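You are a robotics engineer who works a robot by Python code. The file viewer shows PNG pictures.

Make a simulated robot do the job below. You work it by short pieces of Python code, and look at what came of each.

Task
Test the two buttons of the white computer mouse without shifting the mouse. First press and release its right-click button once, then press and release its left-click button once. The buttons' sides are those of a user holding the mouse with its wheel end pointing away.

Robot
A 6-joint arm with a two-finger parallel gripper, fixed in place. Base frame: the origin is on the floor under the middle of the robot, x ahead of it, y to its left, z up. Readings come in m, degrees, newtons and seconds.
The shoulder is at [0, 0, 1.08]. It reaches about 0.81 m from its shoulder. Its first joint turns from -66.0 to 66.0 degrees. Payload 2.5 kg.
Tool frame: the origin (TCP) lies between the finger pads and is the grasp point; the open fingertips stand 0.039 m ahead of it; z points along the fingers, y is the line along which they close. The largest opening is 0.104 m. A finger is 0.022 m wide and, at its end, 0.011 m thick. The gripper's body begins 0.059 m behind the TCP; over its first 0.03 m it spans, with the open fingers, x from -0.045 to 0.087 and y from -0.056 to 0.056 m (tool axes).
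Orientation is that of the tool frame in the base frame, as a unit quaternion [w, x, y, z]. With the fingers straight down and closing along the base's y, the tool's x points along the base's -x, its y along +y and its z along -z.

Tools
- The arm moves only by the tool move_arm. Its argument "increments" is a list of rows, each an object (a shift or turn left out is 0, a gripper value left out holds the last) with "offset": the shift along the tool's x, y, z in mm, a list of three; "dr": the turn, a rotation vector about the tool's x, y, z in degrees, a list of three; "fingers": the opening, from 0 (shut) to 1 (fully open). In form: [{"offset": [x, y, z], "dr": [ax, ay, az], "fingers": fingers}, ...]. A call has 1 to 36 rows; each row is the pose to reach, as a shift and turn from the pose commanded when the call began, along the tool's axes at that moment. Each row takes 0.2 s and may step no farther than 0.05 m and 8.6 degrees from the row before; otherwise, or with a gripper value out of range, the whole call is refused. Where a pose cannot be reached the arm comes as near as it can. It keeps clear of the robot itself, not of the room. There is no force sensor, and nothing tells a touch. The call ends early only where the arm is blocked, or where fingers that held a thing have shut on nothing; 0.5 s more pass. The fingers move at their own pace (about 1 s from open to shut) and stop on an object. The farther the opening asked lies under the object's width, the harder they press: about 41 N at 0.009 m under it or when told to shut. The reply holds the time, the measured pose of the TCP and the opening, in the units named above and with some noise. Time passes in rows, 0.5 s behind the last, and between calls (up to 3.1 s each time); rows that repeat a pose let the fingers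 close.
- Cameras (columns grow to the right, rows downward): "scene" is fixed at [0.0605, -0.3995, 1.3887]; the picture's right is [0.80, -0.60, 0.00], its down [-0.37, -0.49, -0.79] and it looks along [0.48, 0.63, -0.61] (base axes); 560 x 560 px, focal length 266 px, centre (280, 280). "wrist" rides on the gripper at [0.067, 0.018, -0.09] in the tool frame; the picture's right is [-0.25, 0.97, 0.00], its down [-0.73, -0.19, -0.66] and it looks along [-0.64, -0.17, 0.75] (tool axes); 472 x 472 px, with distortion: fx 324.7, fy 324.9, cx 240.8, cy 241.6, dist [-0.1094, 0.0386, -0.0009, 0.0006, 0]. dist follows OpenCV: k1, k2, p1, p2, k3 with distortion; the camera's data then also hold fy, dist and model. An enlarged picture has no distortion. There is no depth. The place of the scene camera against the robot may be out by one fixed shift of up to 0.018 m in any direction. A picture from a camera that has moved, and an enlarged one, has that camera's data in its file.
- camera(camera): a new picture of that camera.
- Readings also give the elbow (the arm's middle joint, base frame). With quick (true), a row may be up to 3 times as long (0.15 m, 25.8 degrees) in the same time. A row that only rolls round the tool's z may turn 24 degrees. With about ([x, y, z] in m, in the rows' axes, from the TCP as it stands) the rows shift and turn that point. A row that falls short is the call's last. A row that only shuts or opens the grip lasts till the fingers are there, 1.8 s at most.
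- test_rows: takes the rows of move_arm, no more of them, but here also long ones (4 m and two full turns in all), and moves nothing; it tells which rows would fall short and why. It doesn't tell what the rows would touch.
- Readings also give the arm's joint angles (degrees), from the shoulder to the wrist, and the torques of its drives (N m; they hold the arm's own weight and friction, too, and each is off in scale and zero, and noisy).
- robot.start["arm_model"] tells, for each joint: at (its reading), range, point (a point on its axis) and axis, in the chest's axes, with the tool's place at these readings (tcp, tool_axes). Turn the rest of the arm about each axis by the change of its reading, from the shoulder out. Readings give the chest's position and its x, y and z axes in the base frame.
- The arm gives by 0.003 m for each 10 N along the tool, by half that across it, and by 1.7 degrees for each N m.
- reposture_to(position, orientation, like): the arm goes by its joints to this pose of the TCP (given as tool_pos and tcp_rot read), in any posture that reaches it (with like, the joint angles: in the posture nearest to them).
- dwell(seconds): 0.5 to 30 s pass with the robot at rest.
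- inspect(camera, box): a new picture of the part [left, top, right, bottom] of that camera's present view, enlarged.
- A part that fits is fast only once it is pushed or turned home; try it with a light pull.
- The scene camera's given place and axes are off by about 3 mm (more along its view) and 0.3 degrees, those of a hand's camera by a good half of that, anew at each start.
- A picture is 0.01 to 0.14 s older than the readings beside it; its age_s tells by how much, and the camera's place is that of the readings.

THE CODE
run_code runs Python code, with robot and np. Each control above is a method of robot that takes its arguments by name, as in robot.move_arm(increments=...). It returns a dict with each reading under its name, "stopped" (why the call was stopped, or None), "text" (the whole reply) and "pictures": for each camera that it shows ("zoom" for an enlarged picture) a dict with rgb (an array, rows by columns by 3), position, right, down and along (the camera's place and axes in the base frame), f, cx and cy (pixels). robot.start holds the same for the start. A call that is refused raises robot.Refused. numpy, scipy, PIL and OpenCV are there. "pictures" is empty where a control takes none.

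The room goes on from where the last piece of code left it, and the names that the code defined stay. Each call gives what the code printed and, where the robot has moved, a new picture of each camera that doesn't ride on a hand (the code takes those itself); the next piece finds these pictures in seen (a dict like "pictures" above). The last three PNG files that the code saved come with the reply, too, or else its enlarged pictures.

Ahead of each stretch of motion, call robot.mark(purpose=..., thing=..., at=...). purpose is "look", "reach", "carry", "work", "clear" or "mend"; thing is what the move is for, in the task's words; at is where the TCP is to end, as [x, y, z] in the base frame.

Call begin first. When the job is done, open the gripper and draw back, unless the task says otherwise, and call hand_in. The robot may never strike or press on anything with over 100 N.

Request:
begin()

```text
The code runs in /workdir/runs/start0.
clock: 0.0
tool_pos: [0.3238, 0.1068, 0.9593]
tcp_rot: [0.0, 0.0, 1.0, 0.0]
width: 0.1039
joint angles: [-18.3, 24.1, 0.0, 119.8, -10.8, 41.9, 7.4]
joint torques: [0.2, -8.32, -0.04, -3.43, -0.01, -0.01, -0.04]
elbow: [0.1537, 0.0499, 1.3698]
chest position: [0.0003, -0.0008, 1.0795]
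chest axes: [[1.0, 0.0, 0.0], [0.0, 1.0, 0.0], [0.0, 0.0, 1.0]]
at 0 s; pictures: scene
```

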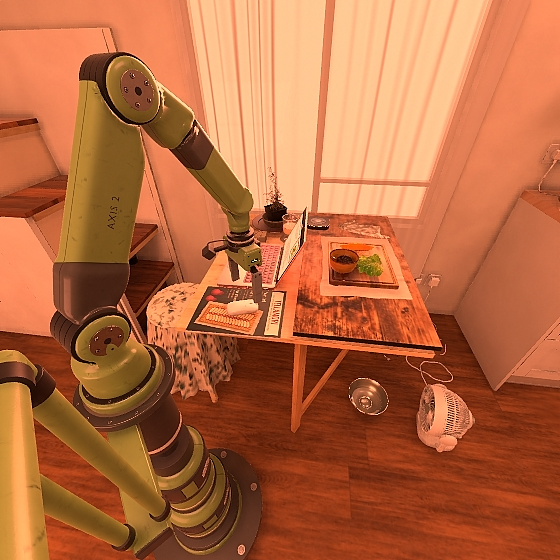

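```python
from PIL import Image
print({k:v for k,v in robot.start.items() if k not in('pictures',)})
z=robot.inspect(camera="scene",box=[200,265,290,355])
zp=z['pictures']['zoom']; print({k:v for k,v in zp.items() if k!='rgb'}, zp['rgb'].shape)
Image.fromarray(zp['rgb']).save('z0.png')
w=robot.camera(camera="wrist"); w0=w['pictures']['wrist']; print({k:v for k,v in w0.items() if k!='rgb'})
Image.fromarray(w0['rgb']).resize((944,944),Image.LANCZOS).save('w0.png')
```

```text
{'stopped': None, 'text': 'clock: 0.0\ntool_pos: [0.3238, 0.1068, 0.9593]\ntcp_rot: [0.0, 0.0, 1.0, 0.0]\nwidth: 0.1039\njoint angles: [-18.3, 24.1, 0.0, 119.8, -10.8, 41.9, 7.4]\njoint torques: [0.2, -8.32, -0.04, -3.43, -0.01, -0.01, -0.04]\nelbow: [0.1537, 0.0499, 1.3698]\nchest position: [0.0003, -0.0008, 1.0795]\nchest axes: [[1.0, 0.0, 0.0], [0.0, 1.0, 0.0], [0.0, 0.0, 1.0]]', 'clock': 0.0, 'tool_pos': [0.3238, 0.1068, 0.9593], 'tcp_rot': [0.0, 0.0, 1.0, 0.0], 'width': 0.1039, 'joint angles': [-18.3, 24.1, 0.0, 119.8, -10.8, 41.9, 7.4], 'joint torques': [0.2, -8.32, -0.04, -3.43, -0.01, -0.01, -0.04], 'elbow': [0.1537, 0.0499, 1.3698], 'chest position': [0.0003, -0.0008, 1.0795], 'chest axes': [[1.0, 0.0, 0.0], [0.0, 1.0, 0.0], [0.0, 0.0, 1.0]], 'arm_model': {'at': [-18.29, 24.08, 0.0, 119.83, -10.83, 41.93, 7.43], 'range': [[-64.0, 64.0], [-84.0, 118.0], [0.0, 0.0], [2.0, 147.0], [-164.0, 164.0], [-164.0, 164.0], [-172.0, 172.0]], 'point': [[0.0, 0.0, -0.115], [0.0, 0.0, 0.0], [0.0384, 0.0127, 0.0904], [0.1516, 0.0501, 0.2901], [0.2209, 0.073, 0.2364], [0.3236, 0.1069, 0.0881], [0.3236, 0.1069, 0.0241]], 'axis': [[0.0, 0.0, -1.0], [-0.3138, 0.9495, 0.0], [0.0, 0.0, 0.0], [-0.3138, 0.9495, 0.0], [0.5594, 0.1849, -0.808], [-0.112, 0.8587, -0.5], [0.0, 0.0001, -1.0]], 'slides': [False, False, False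, False, False, False, False], 'tcp': [0.3236, 0.107, -0.1204], 'tool_axes': [[-1.0, 0.0, 0.0], [0.0, 1.0, 0.0001], [0.0, 0.0001, -1.0]]}}
{'position': array([ 0.0605, -0.3995,  1.3887]), 'right': array([ 0.7996, -0.6006,  0.    ]), 'down': array([-0.3674, -0.4892, -0.791 ]), 'along': array([ 0.4751,  0.6325, -0.6118]), 'f': 1654.4, 'cx': 497.8, 'cy': 93.3, 'age_s': 0.037} (560, 560, 3)
{'position': array([0.2567, 0.1247, 1.0483]), 'right': array([2.532e-01, 9.674e-01, 4.000e-04]), 'down': array([ 0.7294, -0.1912,  0.6569]), 'along': array([ 0.6355, -0.1659, -0.754 ]), 'f': 324.7, 'cx': 240.8, 'cy': 241.6, 'fy': 324.9, 'dist': array([-0.1094,  0.0386, -0.0009,  0.0006,  0.    ]), 'model': 'radial', 'age_s': 0.041}
at 0 s; pictures: z0.png, w0.png
```

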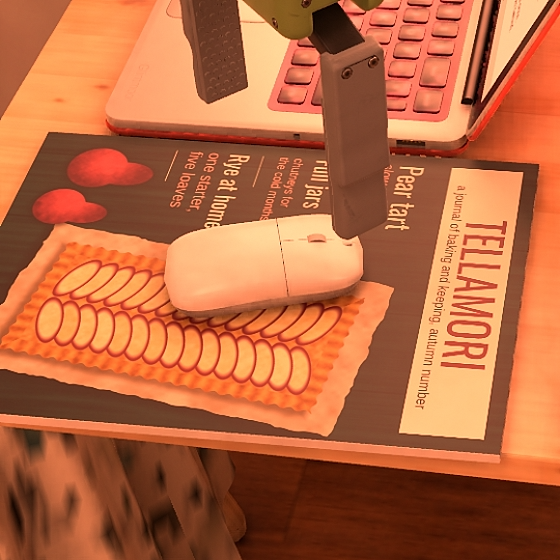

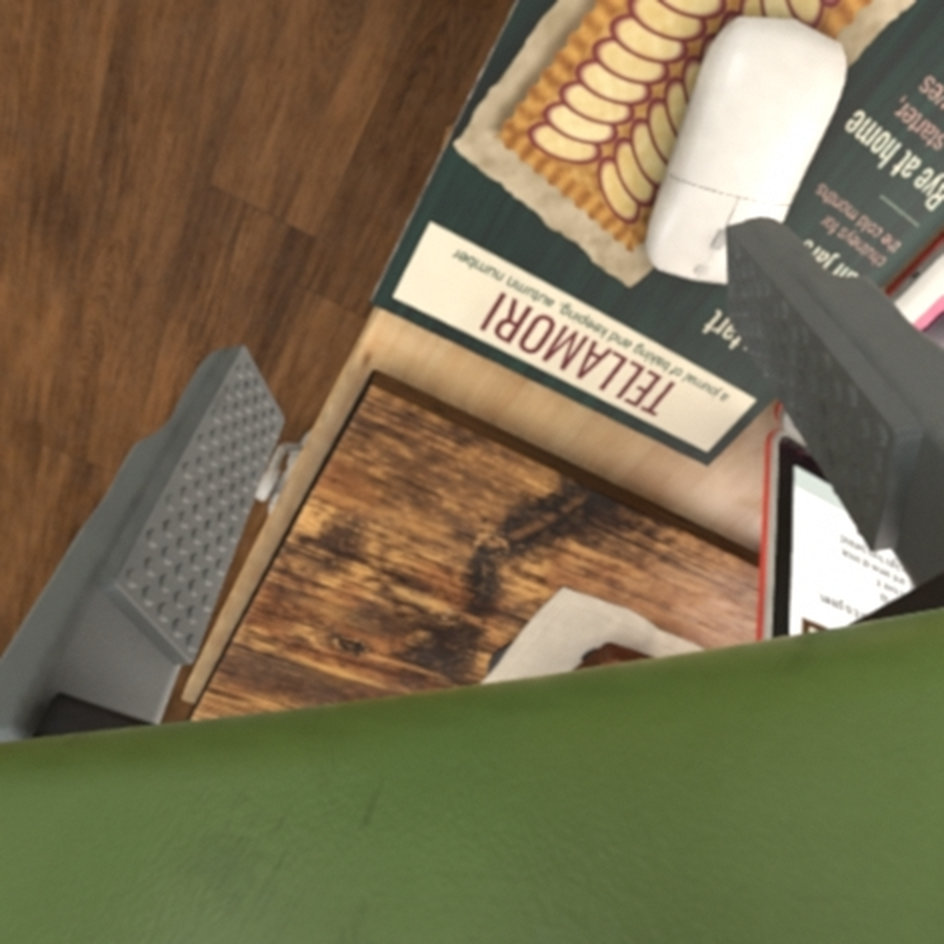

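```python
z=robot.inspect(camera="scene",box=[218,283,266,331]); zs=z['pictures']['zoom']; print({k:v for k,v in zs.items() if k!='rgb'}, zs['rgb'].shape)
Image.fromarray(zs['rgb']).resize((1120,1120),Image.LANCZOS).save('zs.png')
z=robot.inspect(camera="wrist",box=[290,0,450,160]); zw=z['pictures']['zoom']; print({k:v for k,v in zw.items() if k!='rgb'}, zw['rgb'].shape)
Image.fromarray(zw['rgb']).resize((944,944),Image.LANCZOS).save('zw.png')
z=robot.inspect(camera="wrist",box=[170,0,470,300]); zw2=z['pictures']['zoom']; print({k:v for k,v in zw2.items() if k!='rgb'}, zw2['rgb'].shape)
Image.fromarray(zw2['rgb']).resize((944,944),Image.LANCZOS).save('zw2.png')
```

```text
{'position': array([ 0.0605, -0.3995,  1.3887]), 'right': array([ 0.7996, -0.6006,  0.    ]), 'down': array([-0.3674, -0.4892, -0.791 ]), 'along': array([ 0.4751,  0.6325, -0.6118]), 'f': 3102.1, 'cx': 723.3, 'cy': -35.0, 'age_s': 0.037} (560, 560, 3)
{'position': array([0.2567, 0.1247, 1.0483]), 'right': array([2.532e-01, 9.674e-01, 4.000e-04]), 'down': array([ 0.7294, -0.1912,  0.6569]), 'along': array([ 0.6355, -0.1659, -0.754 ]), 'f': 863.2, 'cx': -129.4, 'cy': 690.5, 'age_s': 0.041} (472, 472, 3)
{'position': array([0.2567, 0.1247, 1.0483]), 'right': array([2.532e-01, 9.674e-01, 4.000e-04]), 'down': array([ 0.7294, -0.1912,  0.6569]), 'along': array([ 0.6355, -0.1659, -0.754 ]), 'f': 475.5, 'cx': 109.8, 'cy': 381.3, 'age_s': 0.041} (472, 472, 3)
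at 0 s; pictures: zs.png, zw.png, zw2.png
```

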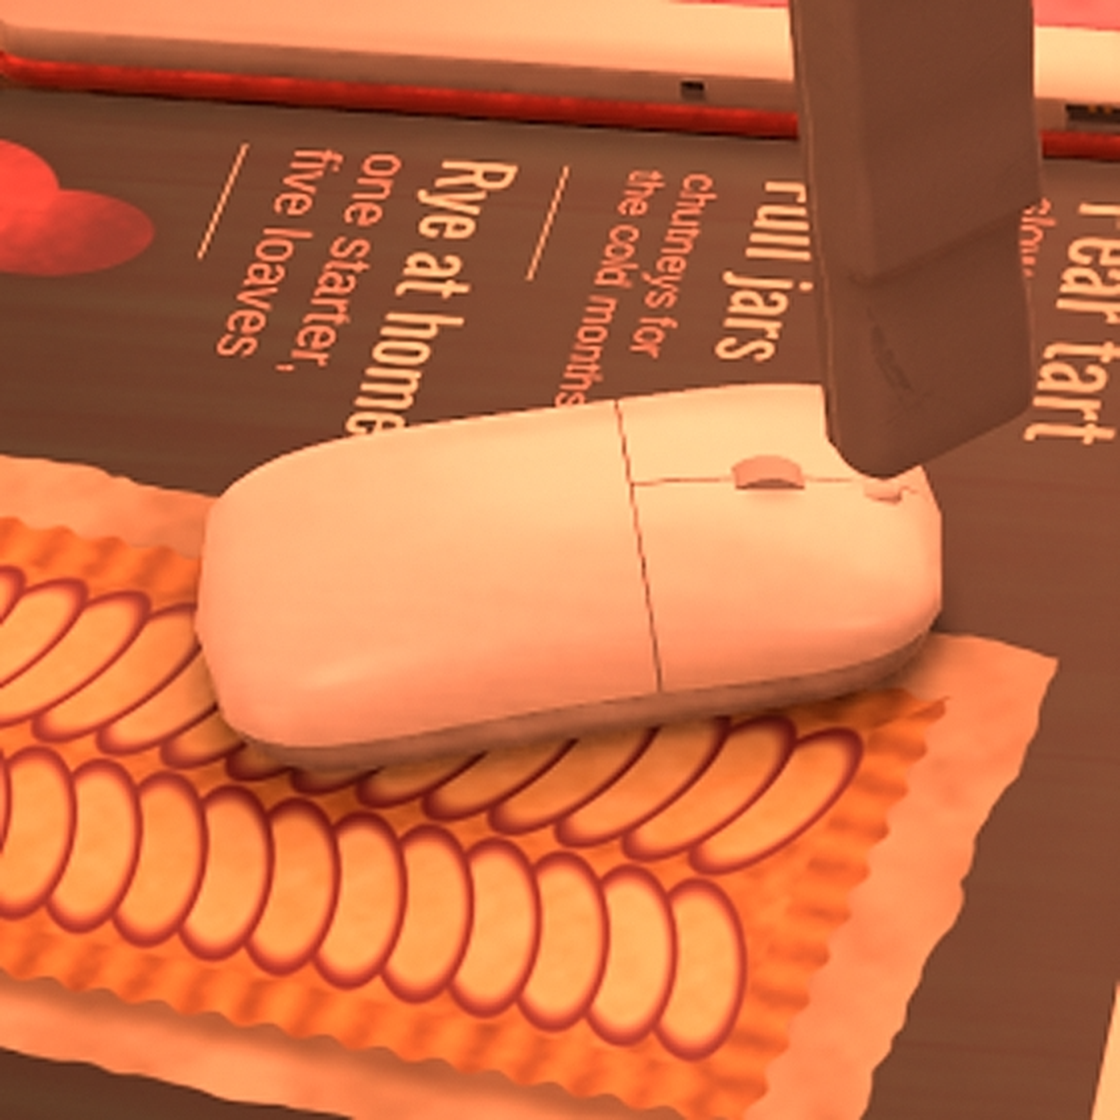

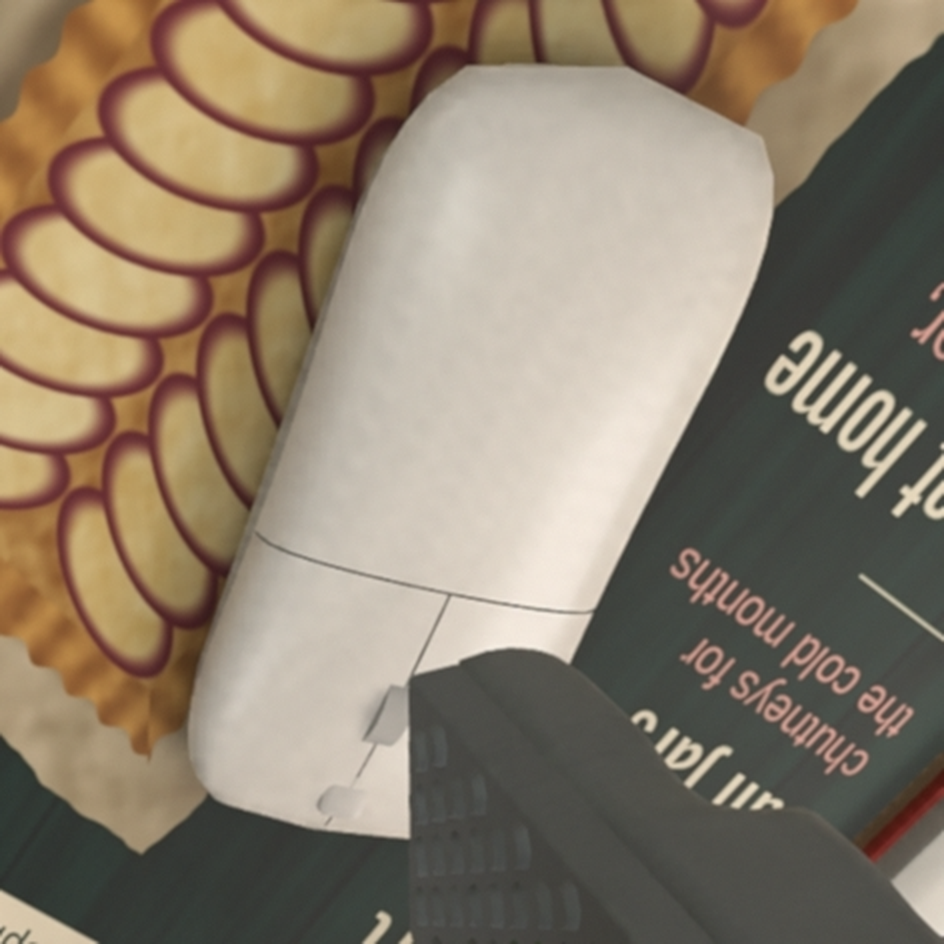

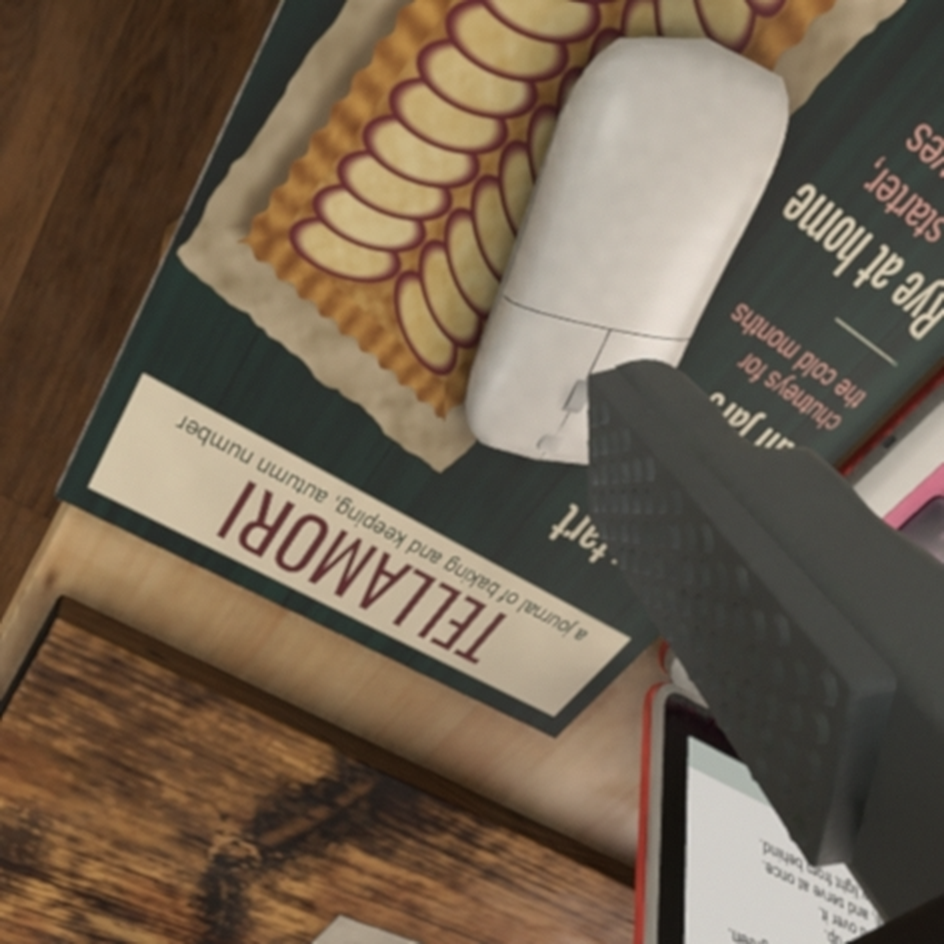

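```python
def ray(p,u,v,s=1):
    u=(u+0.5)/s-0.5 if False else u/s; v=v/s
    d=np.array(p['along'])+np.array(p['right'])*(u-p['cx'])/p['f']+np.array(p['down'])*(v-p['cy'])/p['f']
    return np.array(p['position']),d/np.linalg.norm(d)
def tri(*rs):
    A=np.zeros((3,3));b=np.zeros(3)
    for o,d in rs:
        M=np.eye(3)-np.outer(d,d);A+=M;b+=M@o
    x=np.linalg.solve(A,b)
    return x,[np.round(((np.eye(3)-np.outer(d,d))@(x-o))*1000,1) for o,d in rs]
def proj(p,x,s=1):
    v=np.array(x)-p['position']; z=v@p['along']
    return np.array([(p['cx']+p['f']*(v@p['right'])/z)*s,(p['cy']+p['f']*(v@p['down'])/z)*s])
F={'T':((632,484),(450,594)),'seamR':((661,691),(257,532)),'small':((884,492),(341,802)),'wheel':((768,460),(392,715)),'parch':((1058,658),(142,853)),'tart':((945,700),(148,758)),'line':((528,279),(861,575))}
for k,(a,b) in F.items():
    x,e=tri(ray(zs,*a,2),ray(zw,*b,2)); print(k,x.round(4),e)
for k,(a,b) in {'ban1':((400,432),(143,373)),'ban2':((484,439),(88,485)),'ban3':((521,173),(555,716)),'ban4':((452,168),(630,638))}.items():
    x,e=tri(ray(zp,*a,1),ray(zw2,*b,2)); print(k,x.round(4),e)
tp=np.array(robot.start['tool_pos'])
for sy in(-1,1):
  for dy in (0.052,0.063):
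    for dx in(-.011,.011):
        P=tp+[dx,sy*dy,-0.039]; print(P.round(4),proj(zp,P).round(),proj(zs,P,2).round(),proj(zw,P,2).round())
```

```text
T [0.3673 0.2102 0.7653] [array([-1.1,  0.2, -0.4]), array([ 1.1, -0.2,  0.4])]
seamR [0.3555 0.1847 0.7501] [array([-1.1,  0.2, -0.3]), array([ 1.1, -0.2,  0.3])]
small [0.4013 0.195  0.7561] [array([-0.8,  0.1, -0.4]), array([ 0.8, -0.1,  0.4])]
wheel [0.3845 0.2009 0.7668] [array([-1.8,  0.2, -0.7]), array([ 1.8, -0.2,  0.7])]
parch [0.4093 0.1623 0.7422] [array([-1.3,  0.1, -0.6]), array([ 1.3, -0.1,  0.6])]
tart [0.3914 0.1651 0.7422] [array([-1.1,  0.1, -0.5]), array([ 1.1, -0.1,  0.5])]
line [0.3903 0.2837 0.7424] [array([-1. ,  0.1, -0.3]), array([ 1. , -0.1,  0.3])]
ban1 [0.3532 0.0748 0.7422] [array([-1.7,  0.3, -0.6]), array([ 1.7, -0.3,  0.6])]
ban2 [0.3841 0.0454 0.7423] [array([-1.8,  0.2, -0.8]), array([ 1.8, -0.2,  0.8])]
ban3 [0.5253 0.1967 0.7429] [array([-0.5, -0.1, -0.5]), array([0.5, 0.1, 0.5])]
ban4 [0.495  0.226  0.7419] [array([-0.9, -0.1, -0.7]), array([0.9, 0.1, 0.7])]
[0.3128 0.0548 0.9203] [328. 226.] [811. 427.] [-901. 1023.]
[0.3348 0.0548 0.9203] [372. 205.] [975. 348.] [-783. 1230.]
[0.3128 0.0438 0.9203] [342. 240.] [864. 481.] [-1019.  1053.]
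[0.3348 0.0438 0.9203] [386. 219.] [1029.  400.] [-892. 1255.]
[0.3128 0.1588 0.9203] [207. 104.] [356. -32.] [385. 703.]
[0.3348 0.1588 0.9203] [249.  86.] [512. -97.] [389. 968.]
[0.3128 0.1698 0.9203] [195.  92.] [312. -76.] [541. 664.]
[0.3348 0.1698 0.9203] [237.  75.] [ 468. -140.] [530. 936.]
at 0 s; pictures: none, as the robot has not moved
```

```python
z=robot.inspect(camera="scene",box=[195,215,295,315]); zg=z['pictures']['zoom']
Image.fromarray(zg['rgb']).resize((1120,1120),Image.LANCZOS).save('zg.png')
z=robot.inspect(camera="scene",box=[180,190,340,350]); zl=z['pictures']['zoom']
Image.fromarray(zl['rgb']).resize((1120,1120),Image.LANCZOS).save('zl.png')
z=robot.inspect(camera="wrist",box=[0,150,220,370]); zf=z['pictures']['zoom']
Image.fromarray(zf['rgb']).resize((944,944),Image.LANCZOS).save('zf.png')
print(z['text'])
```

```text
1.99 times; it has an f, cx and cy of its own
at 0 s; pictures: zg.png, zl.png, zf.png
```

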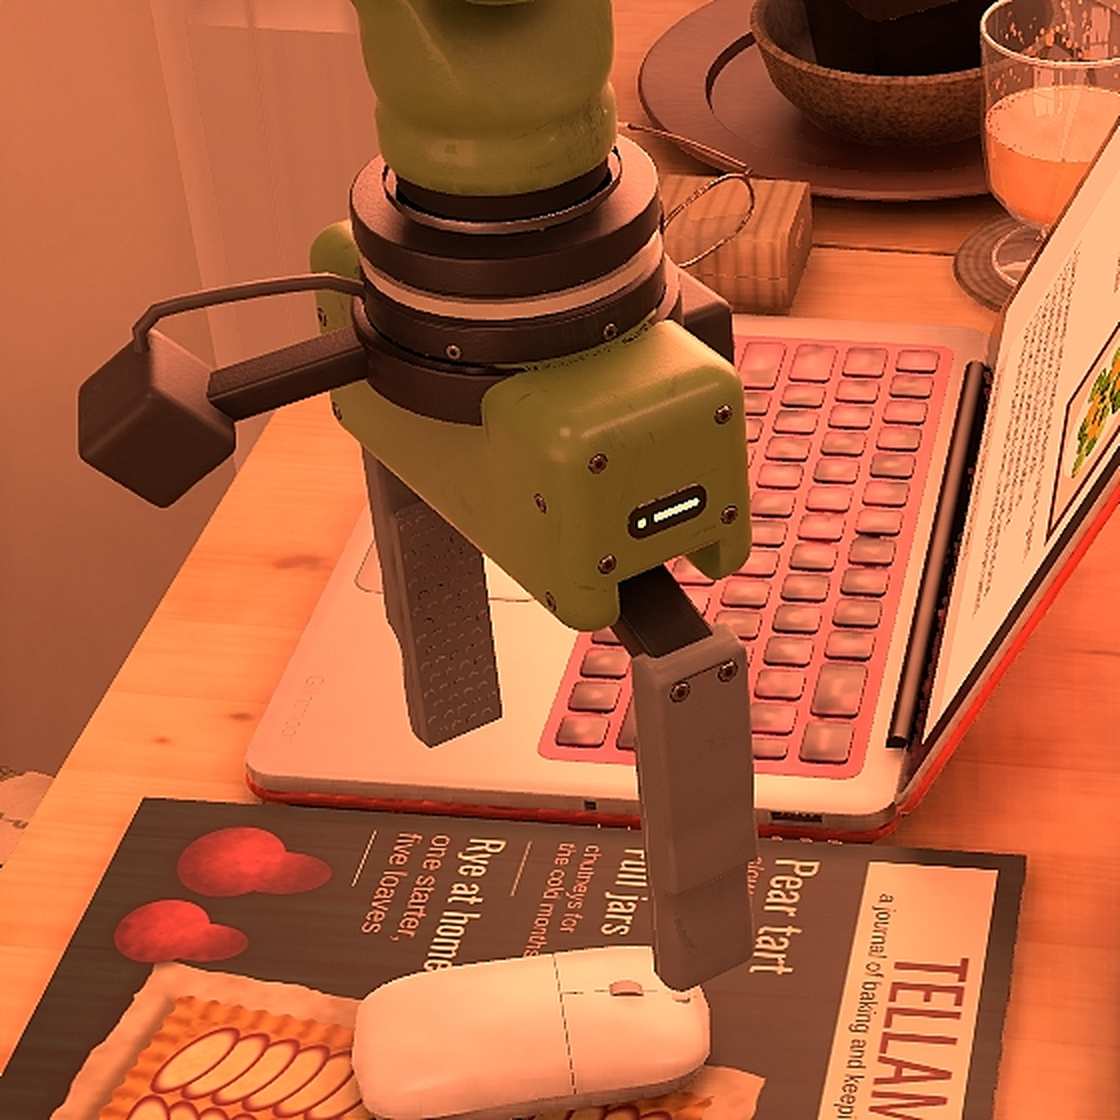

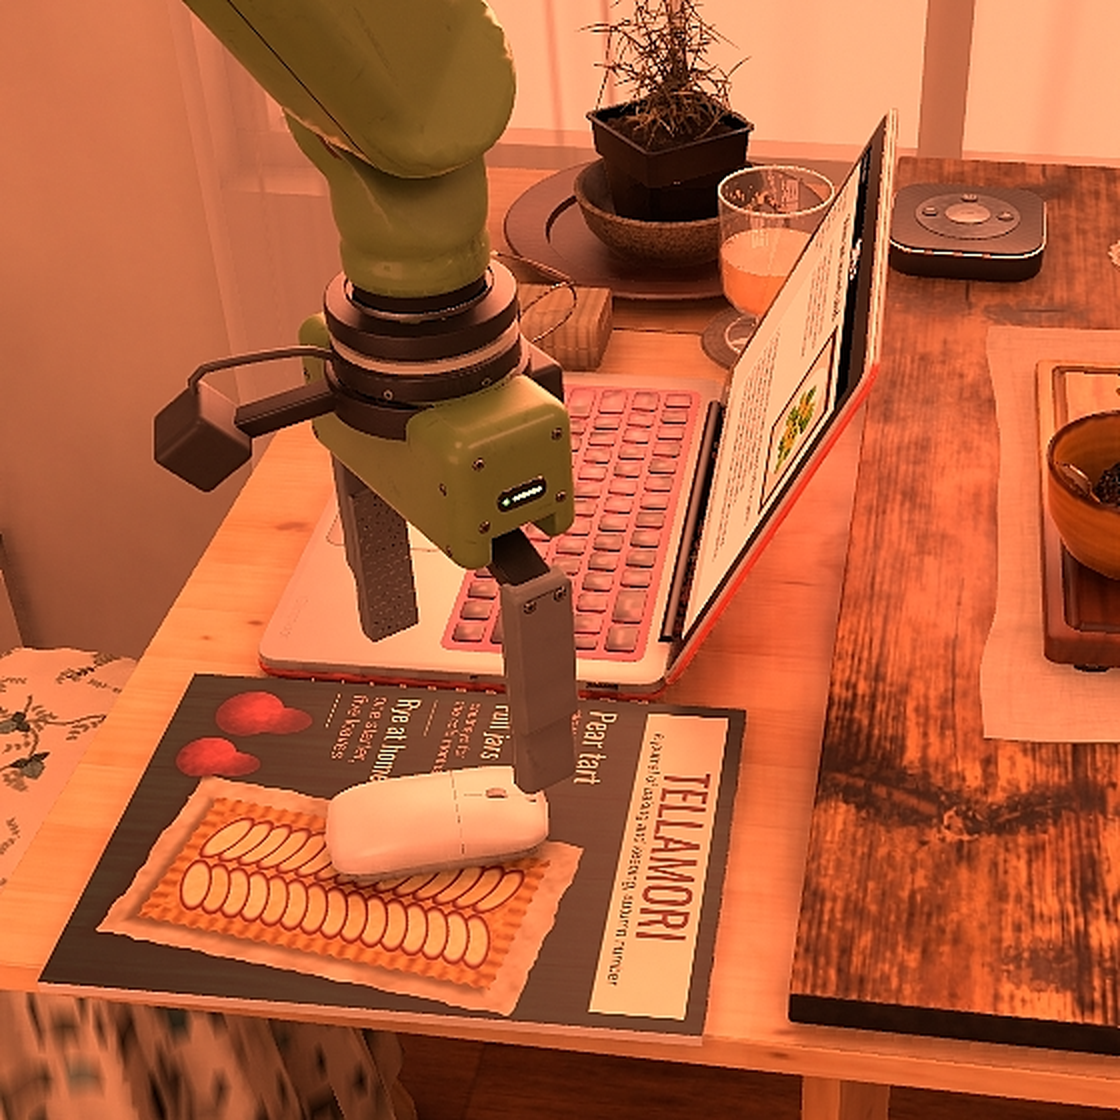

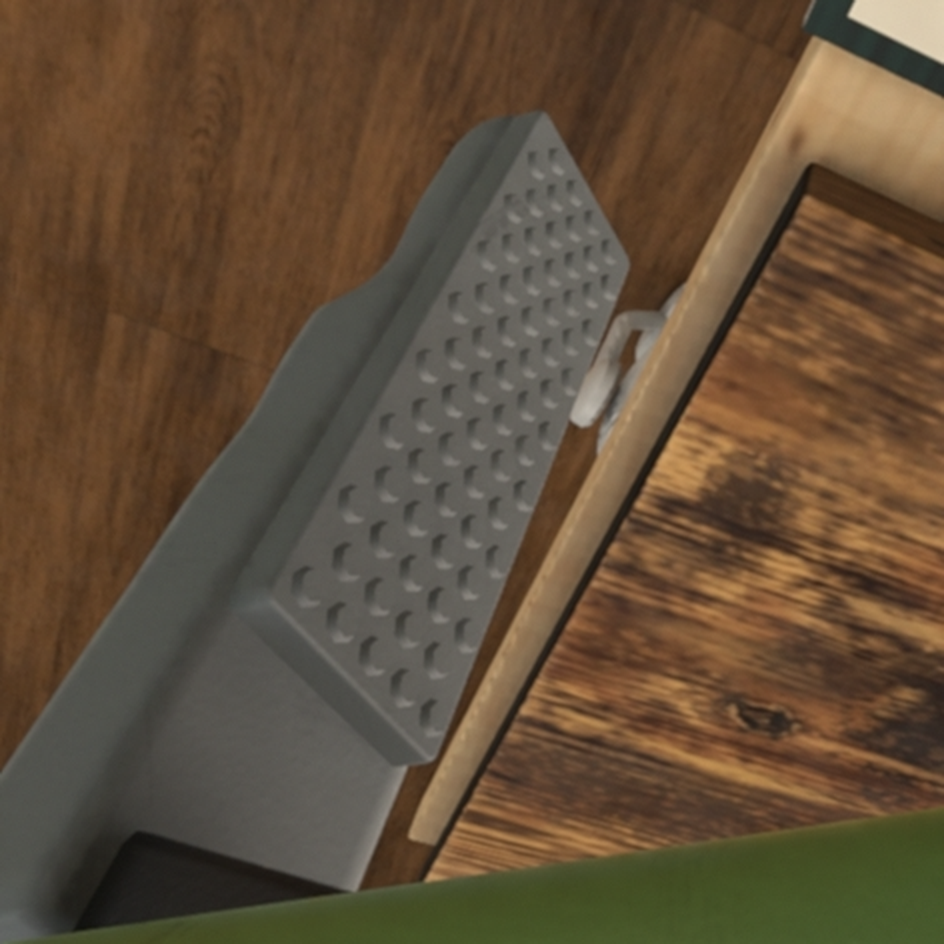

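```python
from scipy.spatial.transform import Rotation as Rot
T=tri(ray(zs,632,484,2),ray(zw,450,594,2))[0]; S=tri(ray(zs,884,492,2),ray(zw,341,802,2))[0]
fw=S-T; fw[2]=0; fw/=np.linalg.norm(fw); rt=np.array([fw[1],-fw[0],0]); up=np.array([0,0,1.])
print(np.degrees(np.arctan2(fw[1],fw[0])))
def plane(r,p0,n):
    o,d=r; return o+d*((p0-o)@n)/(d@n)
def loc(x): return np.round([(x-T)@fw*1000,(x-T)@rt*1000,x[2]*1000],1)
print('seam');
for uv in [(257,532),(280,547),(320,562),(360,574),(400,584),(450,594),(500,604),(550,611),(580,612),(597,608)]:
    print(loc(plane(ray(zw,*uv,2),T,fw)))
print('centre')
for uv in [(632,484),(680,481),(730,479),(810,479),(860,481),(915,491)]:
    print(loc(plane(ray(zs,*uv,2),T,rt)))
print('laptop', plane(ray(zl,668,697,2),np.array([0,0,.74]),up), plane(ray(zl,262,670,2),np.array([0,0,.74]),up))
Rt=np.column_stack([-fw,-rt,-up]); print(np.linalg.det(Rt))
R0=np.diag([-1.,1,-1]); p0=np.array(robot.start['tool_pos'])
def rows_to(pa,Ra,pts,Rs,fs):
    return [dict(offset=(Ra.T@(p-pa)*1000).tolist(),dr=Rot.from_matrix(Ra.T@R).as_rotvec(degrees=True).tolist(),fingers=float(f)) for p,R,f in zip(pts,Rs,fs)]
hov=T+fw*0.026+rt*0.019; hov[2]=0.762+0.039+0.030
n=10; ts=np.arange(1,n+1)/n; ss=ts*ts*(3-2*ts)
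c=hov+[0,0,0.06]
pts=[(1-s)**2*p0+2*s*(1-s)*c+s*s*hov for s in ss]
rv=Rot.from_matrix(R0.T@Rt).as_rotvec()
Rs=[R0@Rot.from_rotvec(rv*s).as_matrix() for s in ss]
fs=np.clip(1-ts*1.4,0,1)
rows=rows_to(p0,R0,pts,Rs,fs)
print(hov); print(robot.test_rows(increments=rows)['text'])
```

```text
-24.02073980092336
seam
[ -0.   26.2 742.9]
[ -0.  24. 750.]
[ -0.   18.5 755. ]
[  0.   12.6 757.9]
[  0.    6.4 759.6]
[  0.   -1.8 760.2]
[  0.  -10.  760.8]
[ -0.  -19.  759.5]
[ -0.  -25.2 756.7]
[  0.  -30.  752.1]
centre
[  1.1  -0.  766. ]
[  8.1  -0.  765.1]
[ 15.4  -0.  764. ]
[ 27.2  -0.  761.6]
[ 34.5   0.  759.7]
[ 42.6  -0.  756. ]
laptop [0.51452343 0.23394308 0.74      ] [0.34836332 0.38798449 0.74      ]
1.0000000000000002
[0.38330723 0.18224214 0.831     ]
every row is in reach
at 0 s; pictures: scene
```

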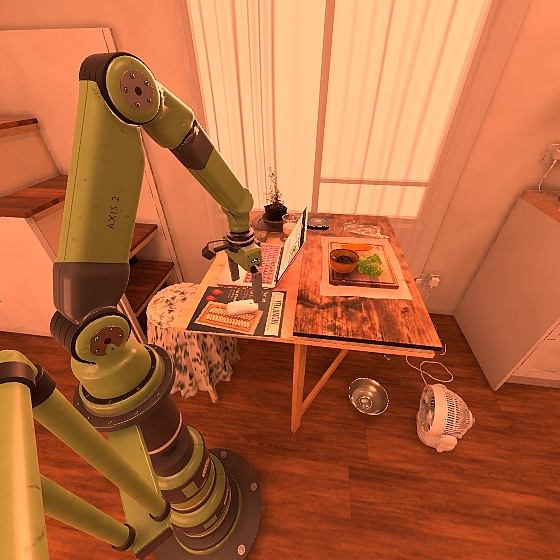

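```python
robot.mark(purpose="reach",thing="right-click button of the white computer mouse",at=hov.tolist())
r=robot.move_arm(increments=rows); print(r['text']); r_h=r
pc,Rc=hov.copy(),Rt.copy()
w1=robot.camera(camera="wrist")['pictures']['wrist']
Image.fromarray(w1['rgb']).resize((944,944),Image.LANCZOS).save('w1.png')
zw3=robot.inspect(camera="wrist",box=[160,20,360,220])['pictures']['zoom']; print({k:v for k,v in zw3.items() if k!='rgb'})
Image.fromarray(zw3['rgb']).resize((944,944),Image.LANCZOS).save('zw3.png')
zs3=robot.inspect(camera="scene",box=[218,283,266,331])['pictures']['zoom']
Image.fromarray(zs3['rgb']).resize((1120,1120),Image.LANCZOS).save('zs3.png')
```

```text
clock: 2.5
tool_pos: [0.383, 0.1826, 0.8321]
tcp_rot: [0.0, 0.209, 0.978, 0.001]
width: 0.0002
joint angles: [-25.5, 51.0, 0.0, 101.3, -8.1, 32.0, 41.4]
joint torques: [-0.12, -11.88, -0.02, -2.64, -0.11, -0.11, 0.0]
elbow: [0.2473, 0.1186, 1.2651]
joints allow a turn about the tool's z of: [130.0, -210.0]
chest position: [0.0003, -0.0008, 1.0795]
chest axes: [[1.0, 0.0, 0.0], [0.0, 1.0, 0.0], [0.0, 0.0, 1.0]]
{'position': array([0.3289, 0.2257, 0.9202]), 'right': array([6.277e-01, 7.784e-01, 4.000e-04]), 'down': array([ 0.5865, -0.4732,  0.6573]), 'along': array([ 0.5119, -0.4123, -0.7537]), 'f': 721.6, 'cx': 190.7, 'cy': 519.8, 'age_s': 0.043}
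at 2 s; pictures: scene, w1.png, zw3.png, zs3.png
```

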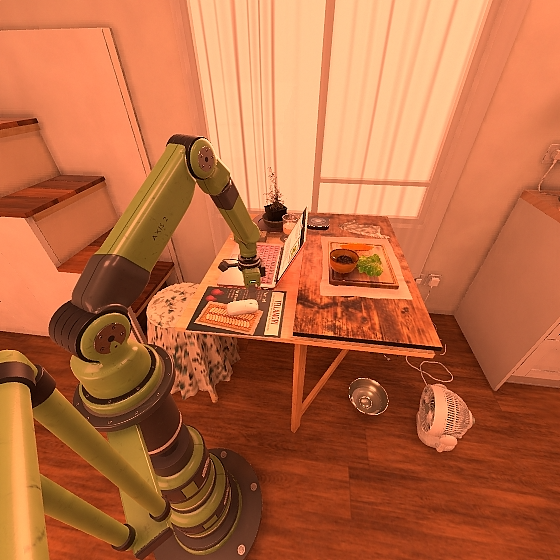

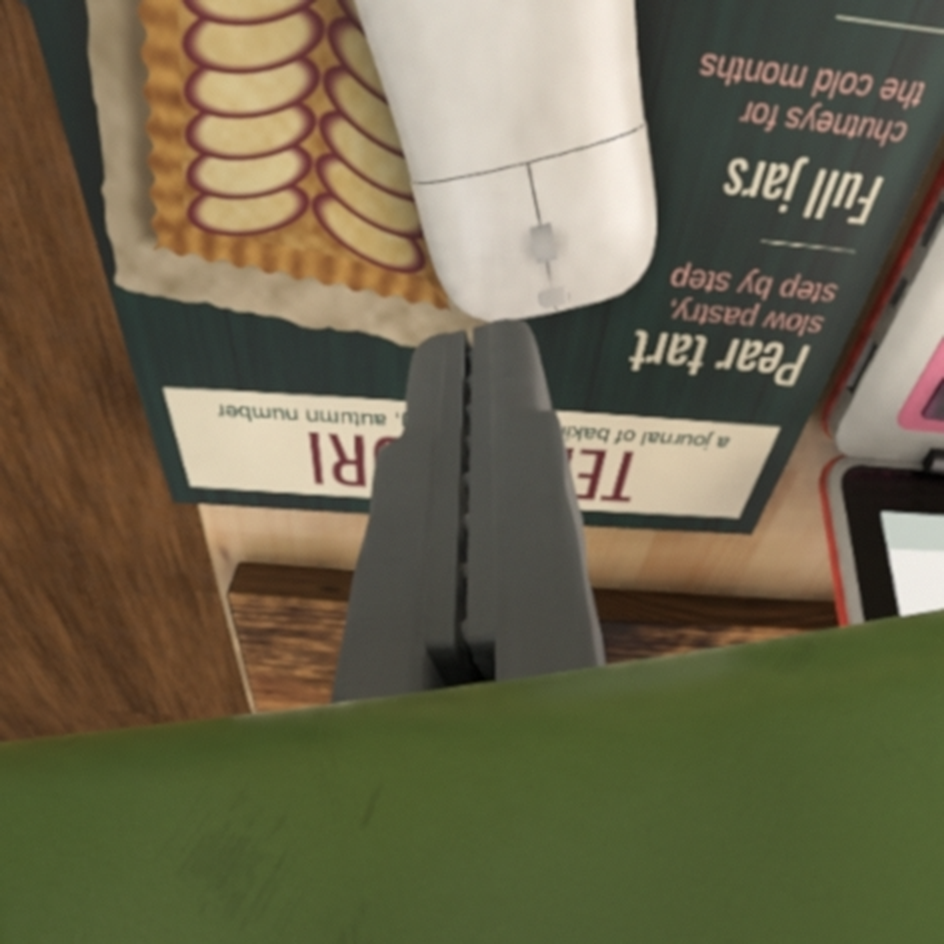

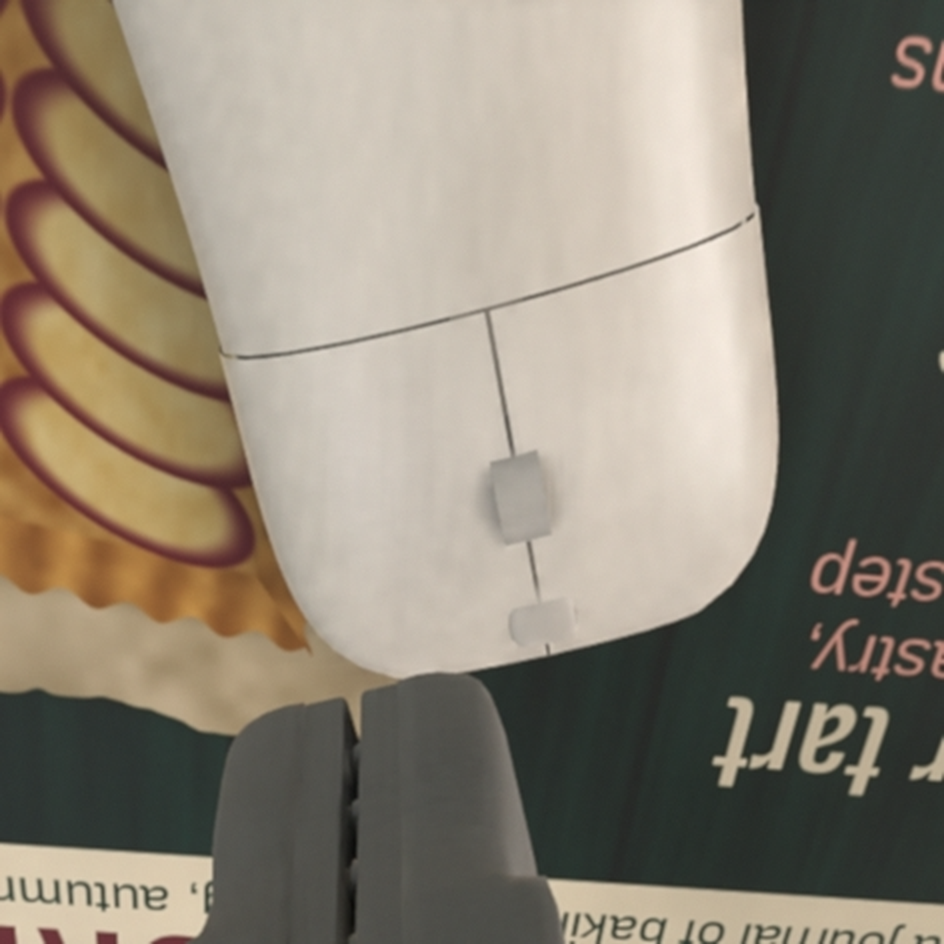

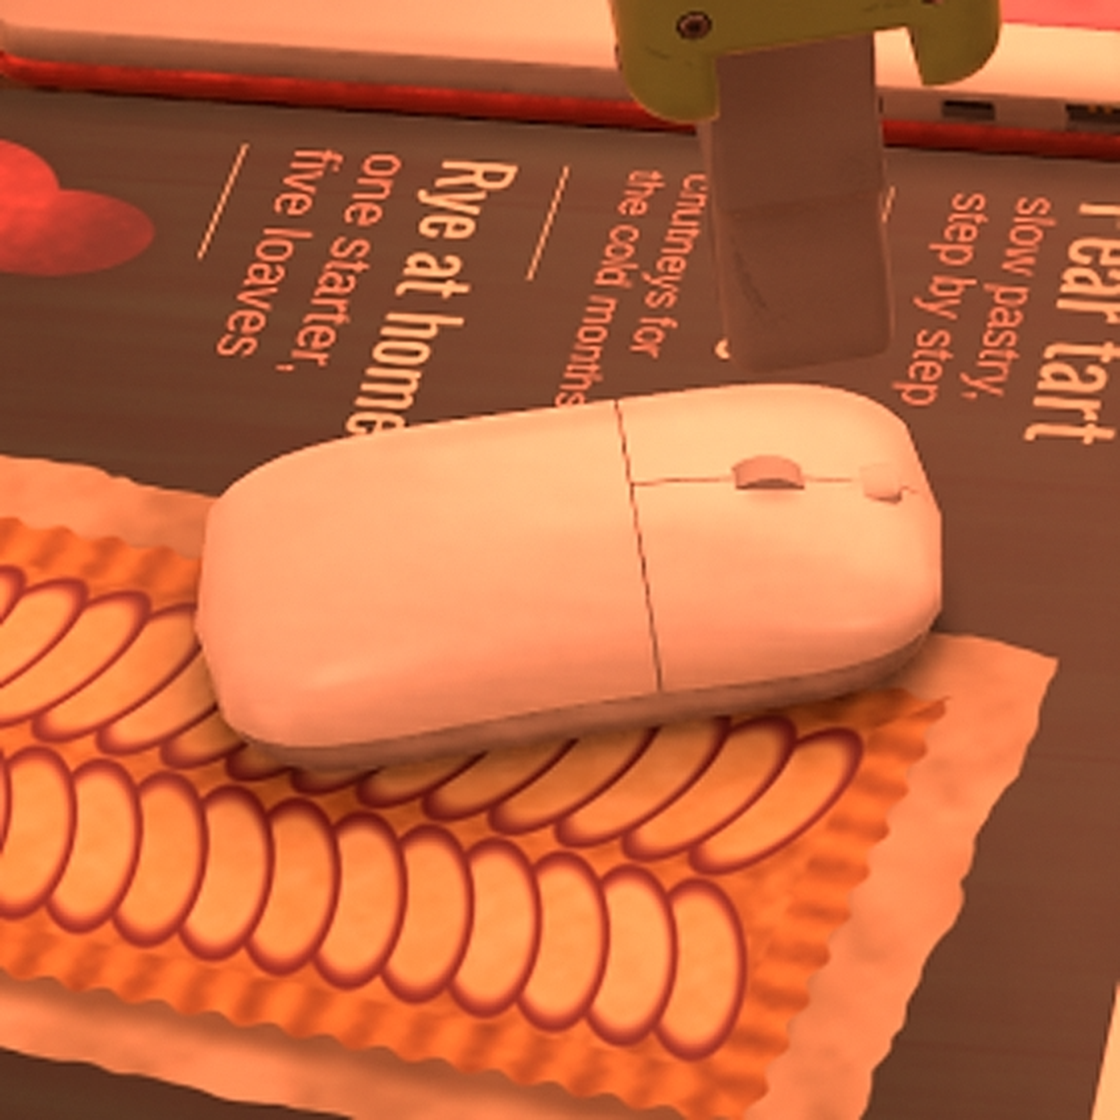

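```python
G={'T':((632,484),(450,594),(488,310)),'small':((882,481),(341,802),(542,620)),'wheelrear':((735,474),(403,687),(513,457)),'wheelfront':((803,477),(378,744),(528,541)),'tart':((945,700),(148,758),(310,654))}
for k,(a,b,c) in G.items():
    ra,rb,rc=ray(zs3,*a,2),ray(zw,*b,2),ray(zw3,*c,2)
    x,e=tri(ra,rb,rc); print(k,x.round(4),loc(x),e)
    print('   s+w3',loc(tri(ra,rc)[0]),' w+w3',loc(tri(rb,rc)[0]),tri(rb,rc)[1])
tp=np.array(r['tool_pos']); q=r['tcp_rot']; Rm=Rot.from_quat([*q[1:],q[0]]).as_matrix()
for dy in(-0.011,0,0.011):
    for dx in(-.011,.011):
        P=tp+Rm@[dx,dy,0.039]; print(dx,dy,loc(P),proj(zs3,P,2).round(),proj(zw3,P,2).round())
print(Rm.T@(zw3['position']-tp))
T2=tri(ray(zs3,632,484,2),ray(zw3,488,310,2))[0]
print('seam by wrist3 + scene line')
seam_s=np.array([(616,401),(622,428),(632,484),(641,540),(650,600),(657,655),(661,691)])
for uv in [(220,352),(240,357),(300,351),(350,342),(400,331),(450,319),(488,310),(550,292),(600,277),(650,260),(700,241),(750,218)]:
    print(uv,loc(plane(ray(zw3,*uv,2),T2,fw)))
print('outline at z=.753')
for uv in [(220,352),(260,500),(305,620),(350,660),(400,678),(549,654),(698,614),(735,580),(770,520),(779,440),(757,207)]:
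    print(uv,loc(plane(ray(zw3,*uv,2),np.array([0,0,.753]),up)))
```

```text
T [0.3665 0.2094 0.7664] [-4.000e-01  1.000e+00  7.664e+02] [array([-1.4,  0.4, -0.3]), array([ 0.9, -0.5,  0.2]), array([0.5, 0.1, 0.1])]
   s+w3 [1.000e-01 1.100e+00 7.666e+02]  w+w3 [ -1.4   1.3 767.5] [array([ 0.2, -0.1,  0.1]), array([-0.2,  0.1, -0.1])]
small [0.3996 0.1938 0.7597] [ 36.1   1.8 759.7] [array([-1.5,  0.2, -0.6]), array([ 0.9, -0.4,  0.3]), array([0.7, 0.1, 0.3])]
   s+w3 [ 36.6   1.9 759.9]  w+w3 [ 34.9   2.2 760.5] [array([ 0.1, -0. ,  0. ]), array([-0.1,  0. , -0. ])]
wheelrear [0.38   0.2028 0.7654] [ 14.6   1.5 765.4] [array([-1.6,  0.3, -0.5]), array([ 1. , -0.3,  0.4]), array([0.5, 0. , 0.2])]
   s+w3 [ 15.1   1.5 765.6]  w+w3 [ 13.7   1.8 765.5] [array([ 0.3, -0.1,  0.1]), array([-0.3,  0.1, -0.1])]
wheelfront [0.3892 0.1988 0.7631] [ 24.7   1.4 763.1] [array([-1.3,  0.4, -0.3]), array([ 0.8, -0.8,  0.2]), array([0.5, 0.4, 0.1])]
   s+w3 [ 25.2   1.7 763.2]  w+w3 [ 23.1   2.  765.3] [array([ 0.2, -0. ,  0.1]), array([-0.2,  0. , -0.1])]
tart [0.3907 0.1644 0.7435] [ 40.   32.3 743.5] [array([-1.2,  0.4, -0.3]), array([ 1. , -0.7,  0.3]), array([ 0.2,  0.3, -0. ])]
   s+w3 [ 40.7  32.5 743.7]  w+w3 [ 38.7  32.5 745.1] [array([ 0.5, -0.1,  0.2]), array([-0.5,  0.1, -0.2])]
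-0.011 -0.011 [ 36.5  29.7 793.1] [892. 445.] [310. 834.]
0.011 -0.011 [ 14.5  29.7 793.1] [737. 468.] [243. 643.]
-0.011 0 [ 36.6  18.7 793.1] [880. 394.] [413. 811.]
0.011 0 [ 14.6  18.7 793.1] [727. 416.] [356. 615.]
-0.011 0.011 [ 36.6   7.7 793.1] [869. 344.] [518. 788.]
0.011 0.011 [ 14.6   7.7 793.1] [717. 366.] [471. 587.]
[ 0.06702785  0.01739491 -0.08803814]
seam by wrist3 + scene line
(220, 352) [1.000e-01 3.090e+01 7.498e+02]
(240, 357) [1.000e-01 2.820e+01 7.541e+02]
(300, 351) [1.000e-01 2.120e+01 7.583e+02]
(350, 342) [1.000e-01 1.570e+01 7.602e+02]
(400, 331) [1.000e-01 1.040e+01 7.614e+02]
(450, 319) [1.000e-01 5.200e+00 7.621e+02]
(488, 310) [1.000e-01 1.300e+00 7.628e+02]
(550, 292) [ 1.000e-01 -5.000e+00  7.627e+02]
(600, 277) [ 1.000e-01 -1.010e+01  7.624e+02]
(650, 260) [ 1.000e-01 -1.520e+01  7.615e+02]
(700, 241) [ 1.000e-01 -2.040e+01  7.598e+02]
(750, 218) [ 1.000e-01 -2.590e+01  7.568e+02]
outline at z=.753
(220, 352) [-7.00e-01  3.03e+01  7.53e+02]
(260, 500) [ 15.7  31.1 753. ]
(305, 620) [ 31.2  30.3 753. ]
(350, 660) [ 37.7  26.4 753. ]
(400, 678) [ 41.7  21.  753. ]
(549, 654) [ 43.3   2.2 753. ]
(698, 614) [ 42.8 -16.3 753. ]
(735, 580) [ 39.6 -21.2 753. ]
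(770, 520) [ 33.3 -25.8 753. ]
(779, 440) [ 24.3 -27.6 753. ]
(757, 207) [ 2.00e-01 -2.73e+01  7.53e+02]
at 2 s; pictures: none, as the robot has not moved
```

```python
def tool(x,tp=tp,Rm=Rm): return np.round(Rm.T@(x-tp)*1000,1)
print('wrist closed, plane x=+11')
for uv in [(345,698),(362,692),(305,704),(270,712),(235,737),(400,680),(440,673),(470,676),(490,695),(545,877),(212,905)]:
    print(uv,tool(plane(ray(zw3,*uv,2),tp+Rm@[.011,0,0],Rm[:,0])))
print('wrist closed plane y=0', tool(plane(ray(zw3,353,695,2),tp,Rm[:,1])))
print('scene closed, plane y=-10')
for uv in [(733,360),(745,372),(880,352),(891,340),(722,213),(880,193)]:
    print(uv,tool(plane(ray(zs3,*uv,2),tp+Rm@[0,-.010,0],Rm[:,1])))
print('open: wrist, plane y=-52')
for uv in [(543,111),(630,265),(272,597),(432,762)]:
    print(uv,tool(plane(ray(zf,*uv,2),p0+R0@[0,-.0525,0],R0[:,1]),p0,R0))
print('open: scene far finger, plane y=52')
for uv in [(431,747),(501,717),(397,514)]:
    print(uv,tool(plane(ray(zg,*uv,2),p0+R0@[0,.0525,0],R0[:,1]),p0,R0))
zg2=robot.inspect(camera="scene",box=[205,240,295,330])['pictures']['zoom']
Image.fromarray(zg2['rgb']).resize((1120,1120),Image.LANCZOS).save('zg2.png')
zf2=robot.inspect(camera="wrist",box=[125,140,345,360])['pictures']['zoom']
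Image.fromarray(zf2['rgb']).resize((944,944),Image.LANCZOS).save('zf2.png')
```

```text
wrist closed, plane x=+11
(345, 698) [11.  -0.7 23.3]
(362, 692) [11.   0.8 23.7]
(305, 704) [11.  -4.3 24. ]
(270, 712) [11.  -7.4 24.1]
(235, 737) [ 11.  -10.4  21.1]
(400, 680) [11.   4.1 24.2]
(440, 673) [11.   7.6 23.7]
(470, 676) [11.  10.1 21.9]
(490, 695) [11.  11.6 17.9]
(545, 877) [11.  13.8 -8.5]
(212, 905) [ 11.  -10.1  -3.3]
wrist closed plane y=0 [11.  -0.  23.5]
scene closed, plane y=-10
(733, 360) [ 10.1 -10.   19.6]
(745, 372) [  8.6 -10.   22.2]
(880, 352) [-10.4 -10.   22.2]
(891, 340) [-12.1 -10.   20.2]
(722, 213) [  9.8 -10.   -7.2]
(880, 193) [-12.  -10.   -6.7]
open: wrist, plane y=-52
(543, 111) [ 11.7 -52.5  40.8]
(630, 265) [-10.1 -52.5  40.8]
(272, 597) [ 11.2 -52.5 -28.9]
(432, 762) [ -9.9 -52.5 -29.1]
open: scene far finger, plane y=52
(431, 747) [10.  52.5 39.9]
(501, 717) [-10.5  52.5  39.7]
(397, 514) [ 10.6  52.5 -31.6]
at 2 s; pictures: zg2.png, zf2.png
```

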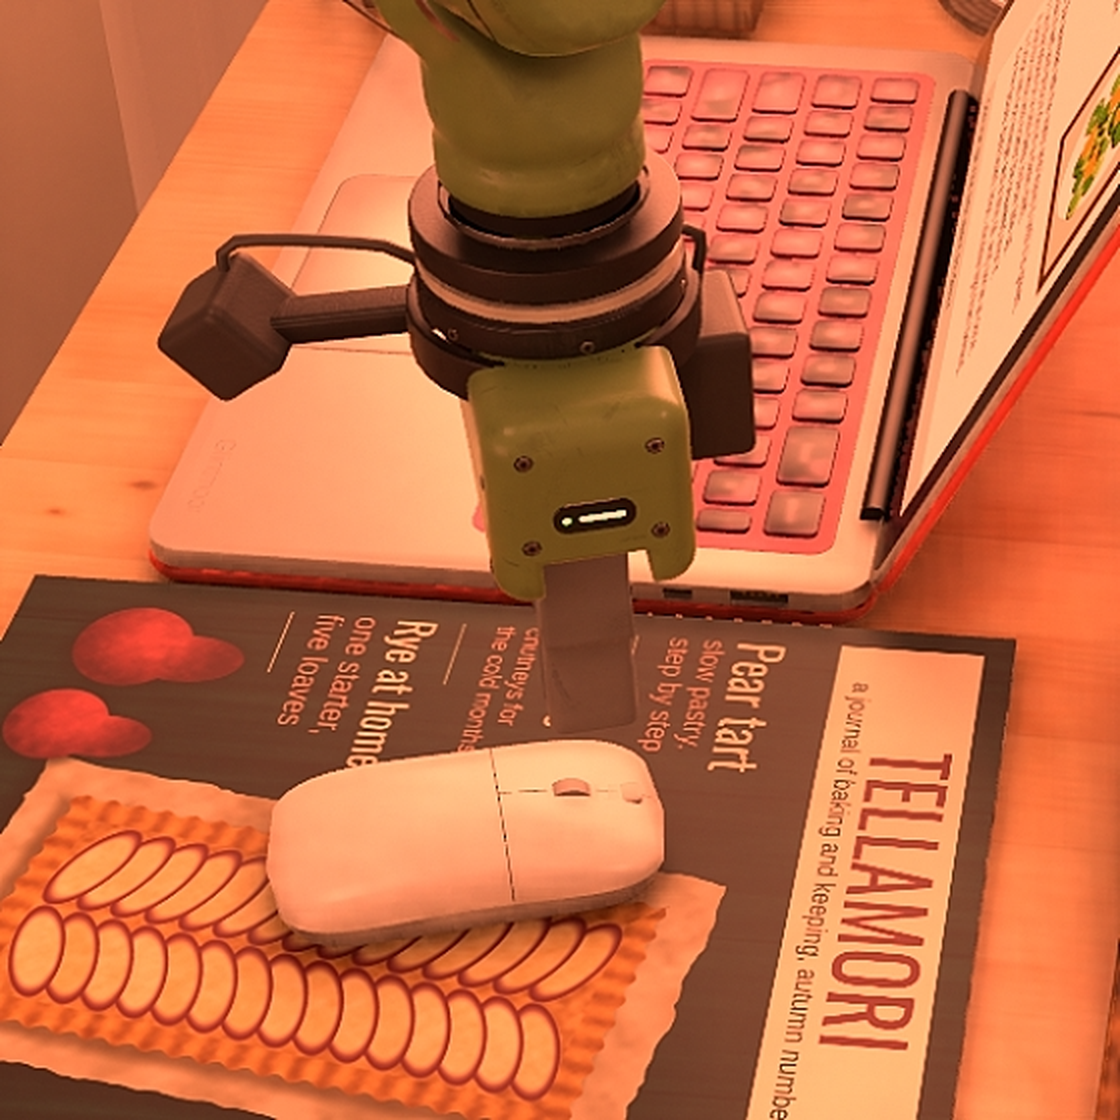

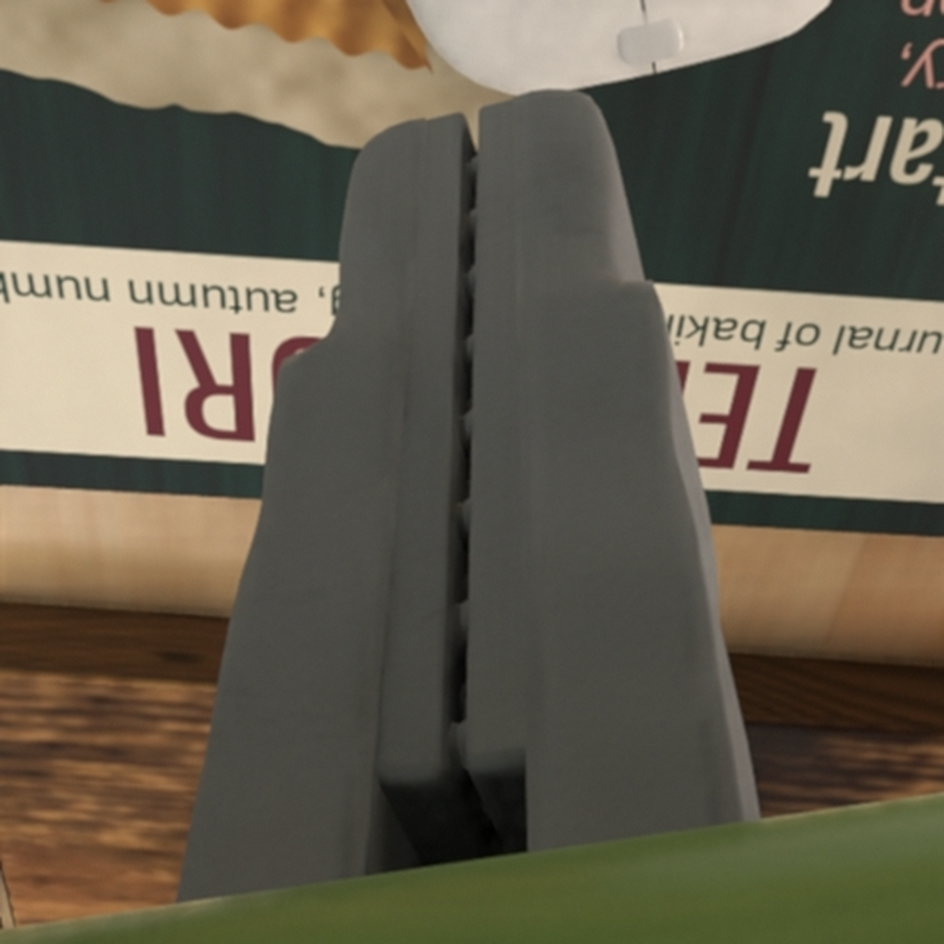

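```python
for i in range(4):
    c=robot.camera(camera="wrist"); print({k:v for k,v in c.items() if k not in('pictures','text')}, c['pictures']['wrist']['position'])
def avg_scene(n=4,box=[218,283,266,331]):
    ps=[robot.inspect(camera="scene",box=box)['pictures']['zoom'] for i in range(n)]
    return np.mean([p['rgb'].astype(float) for p in ps],0),ps[0]
ref,refp=avg_scene()
print(np.abs(ref-zs3['rgb']).mean())
```

```text
{'stopped': None, 'taken': ''} [0.3289 0.2257 0.9202]
{'stopped': None, 'taken': ''} [0.3289 0.2257 0.9202]
{'stopped': None, 'taken': ''} [0.3289 0.2257 0.9202]
{'stopped': None, 'taken': ''} [0.3289 0.2257 0.9202]
0.6440112138605442
at 2 s; pictures: 024_zoom.png, 025_zoom.png, 026_zoom.png
```

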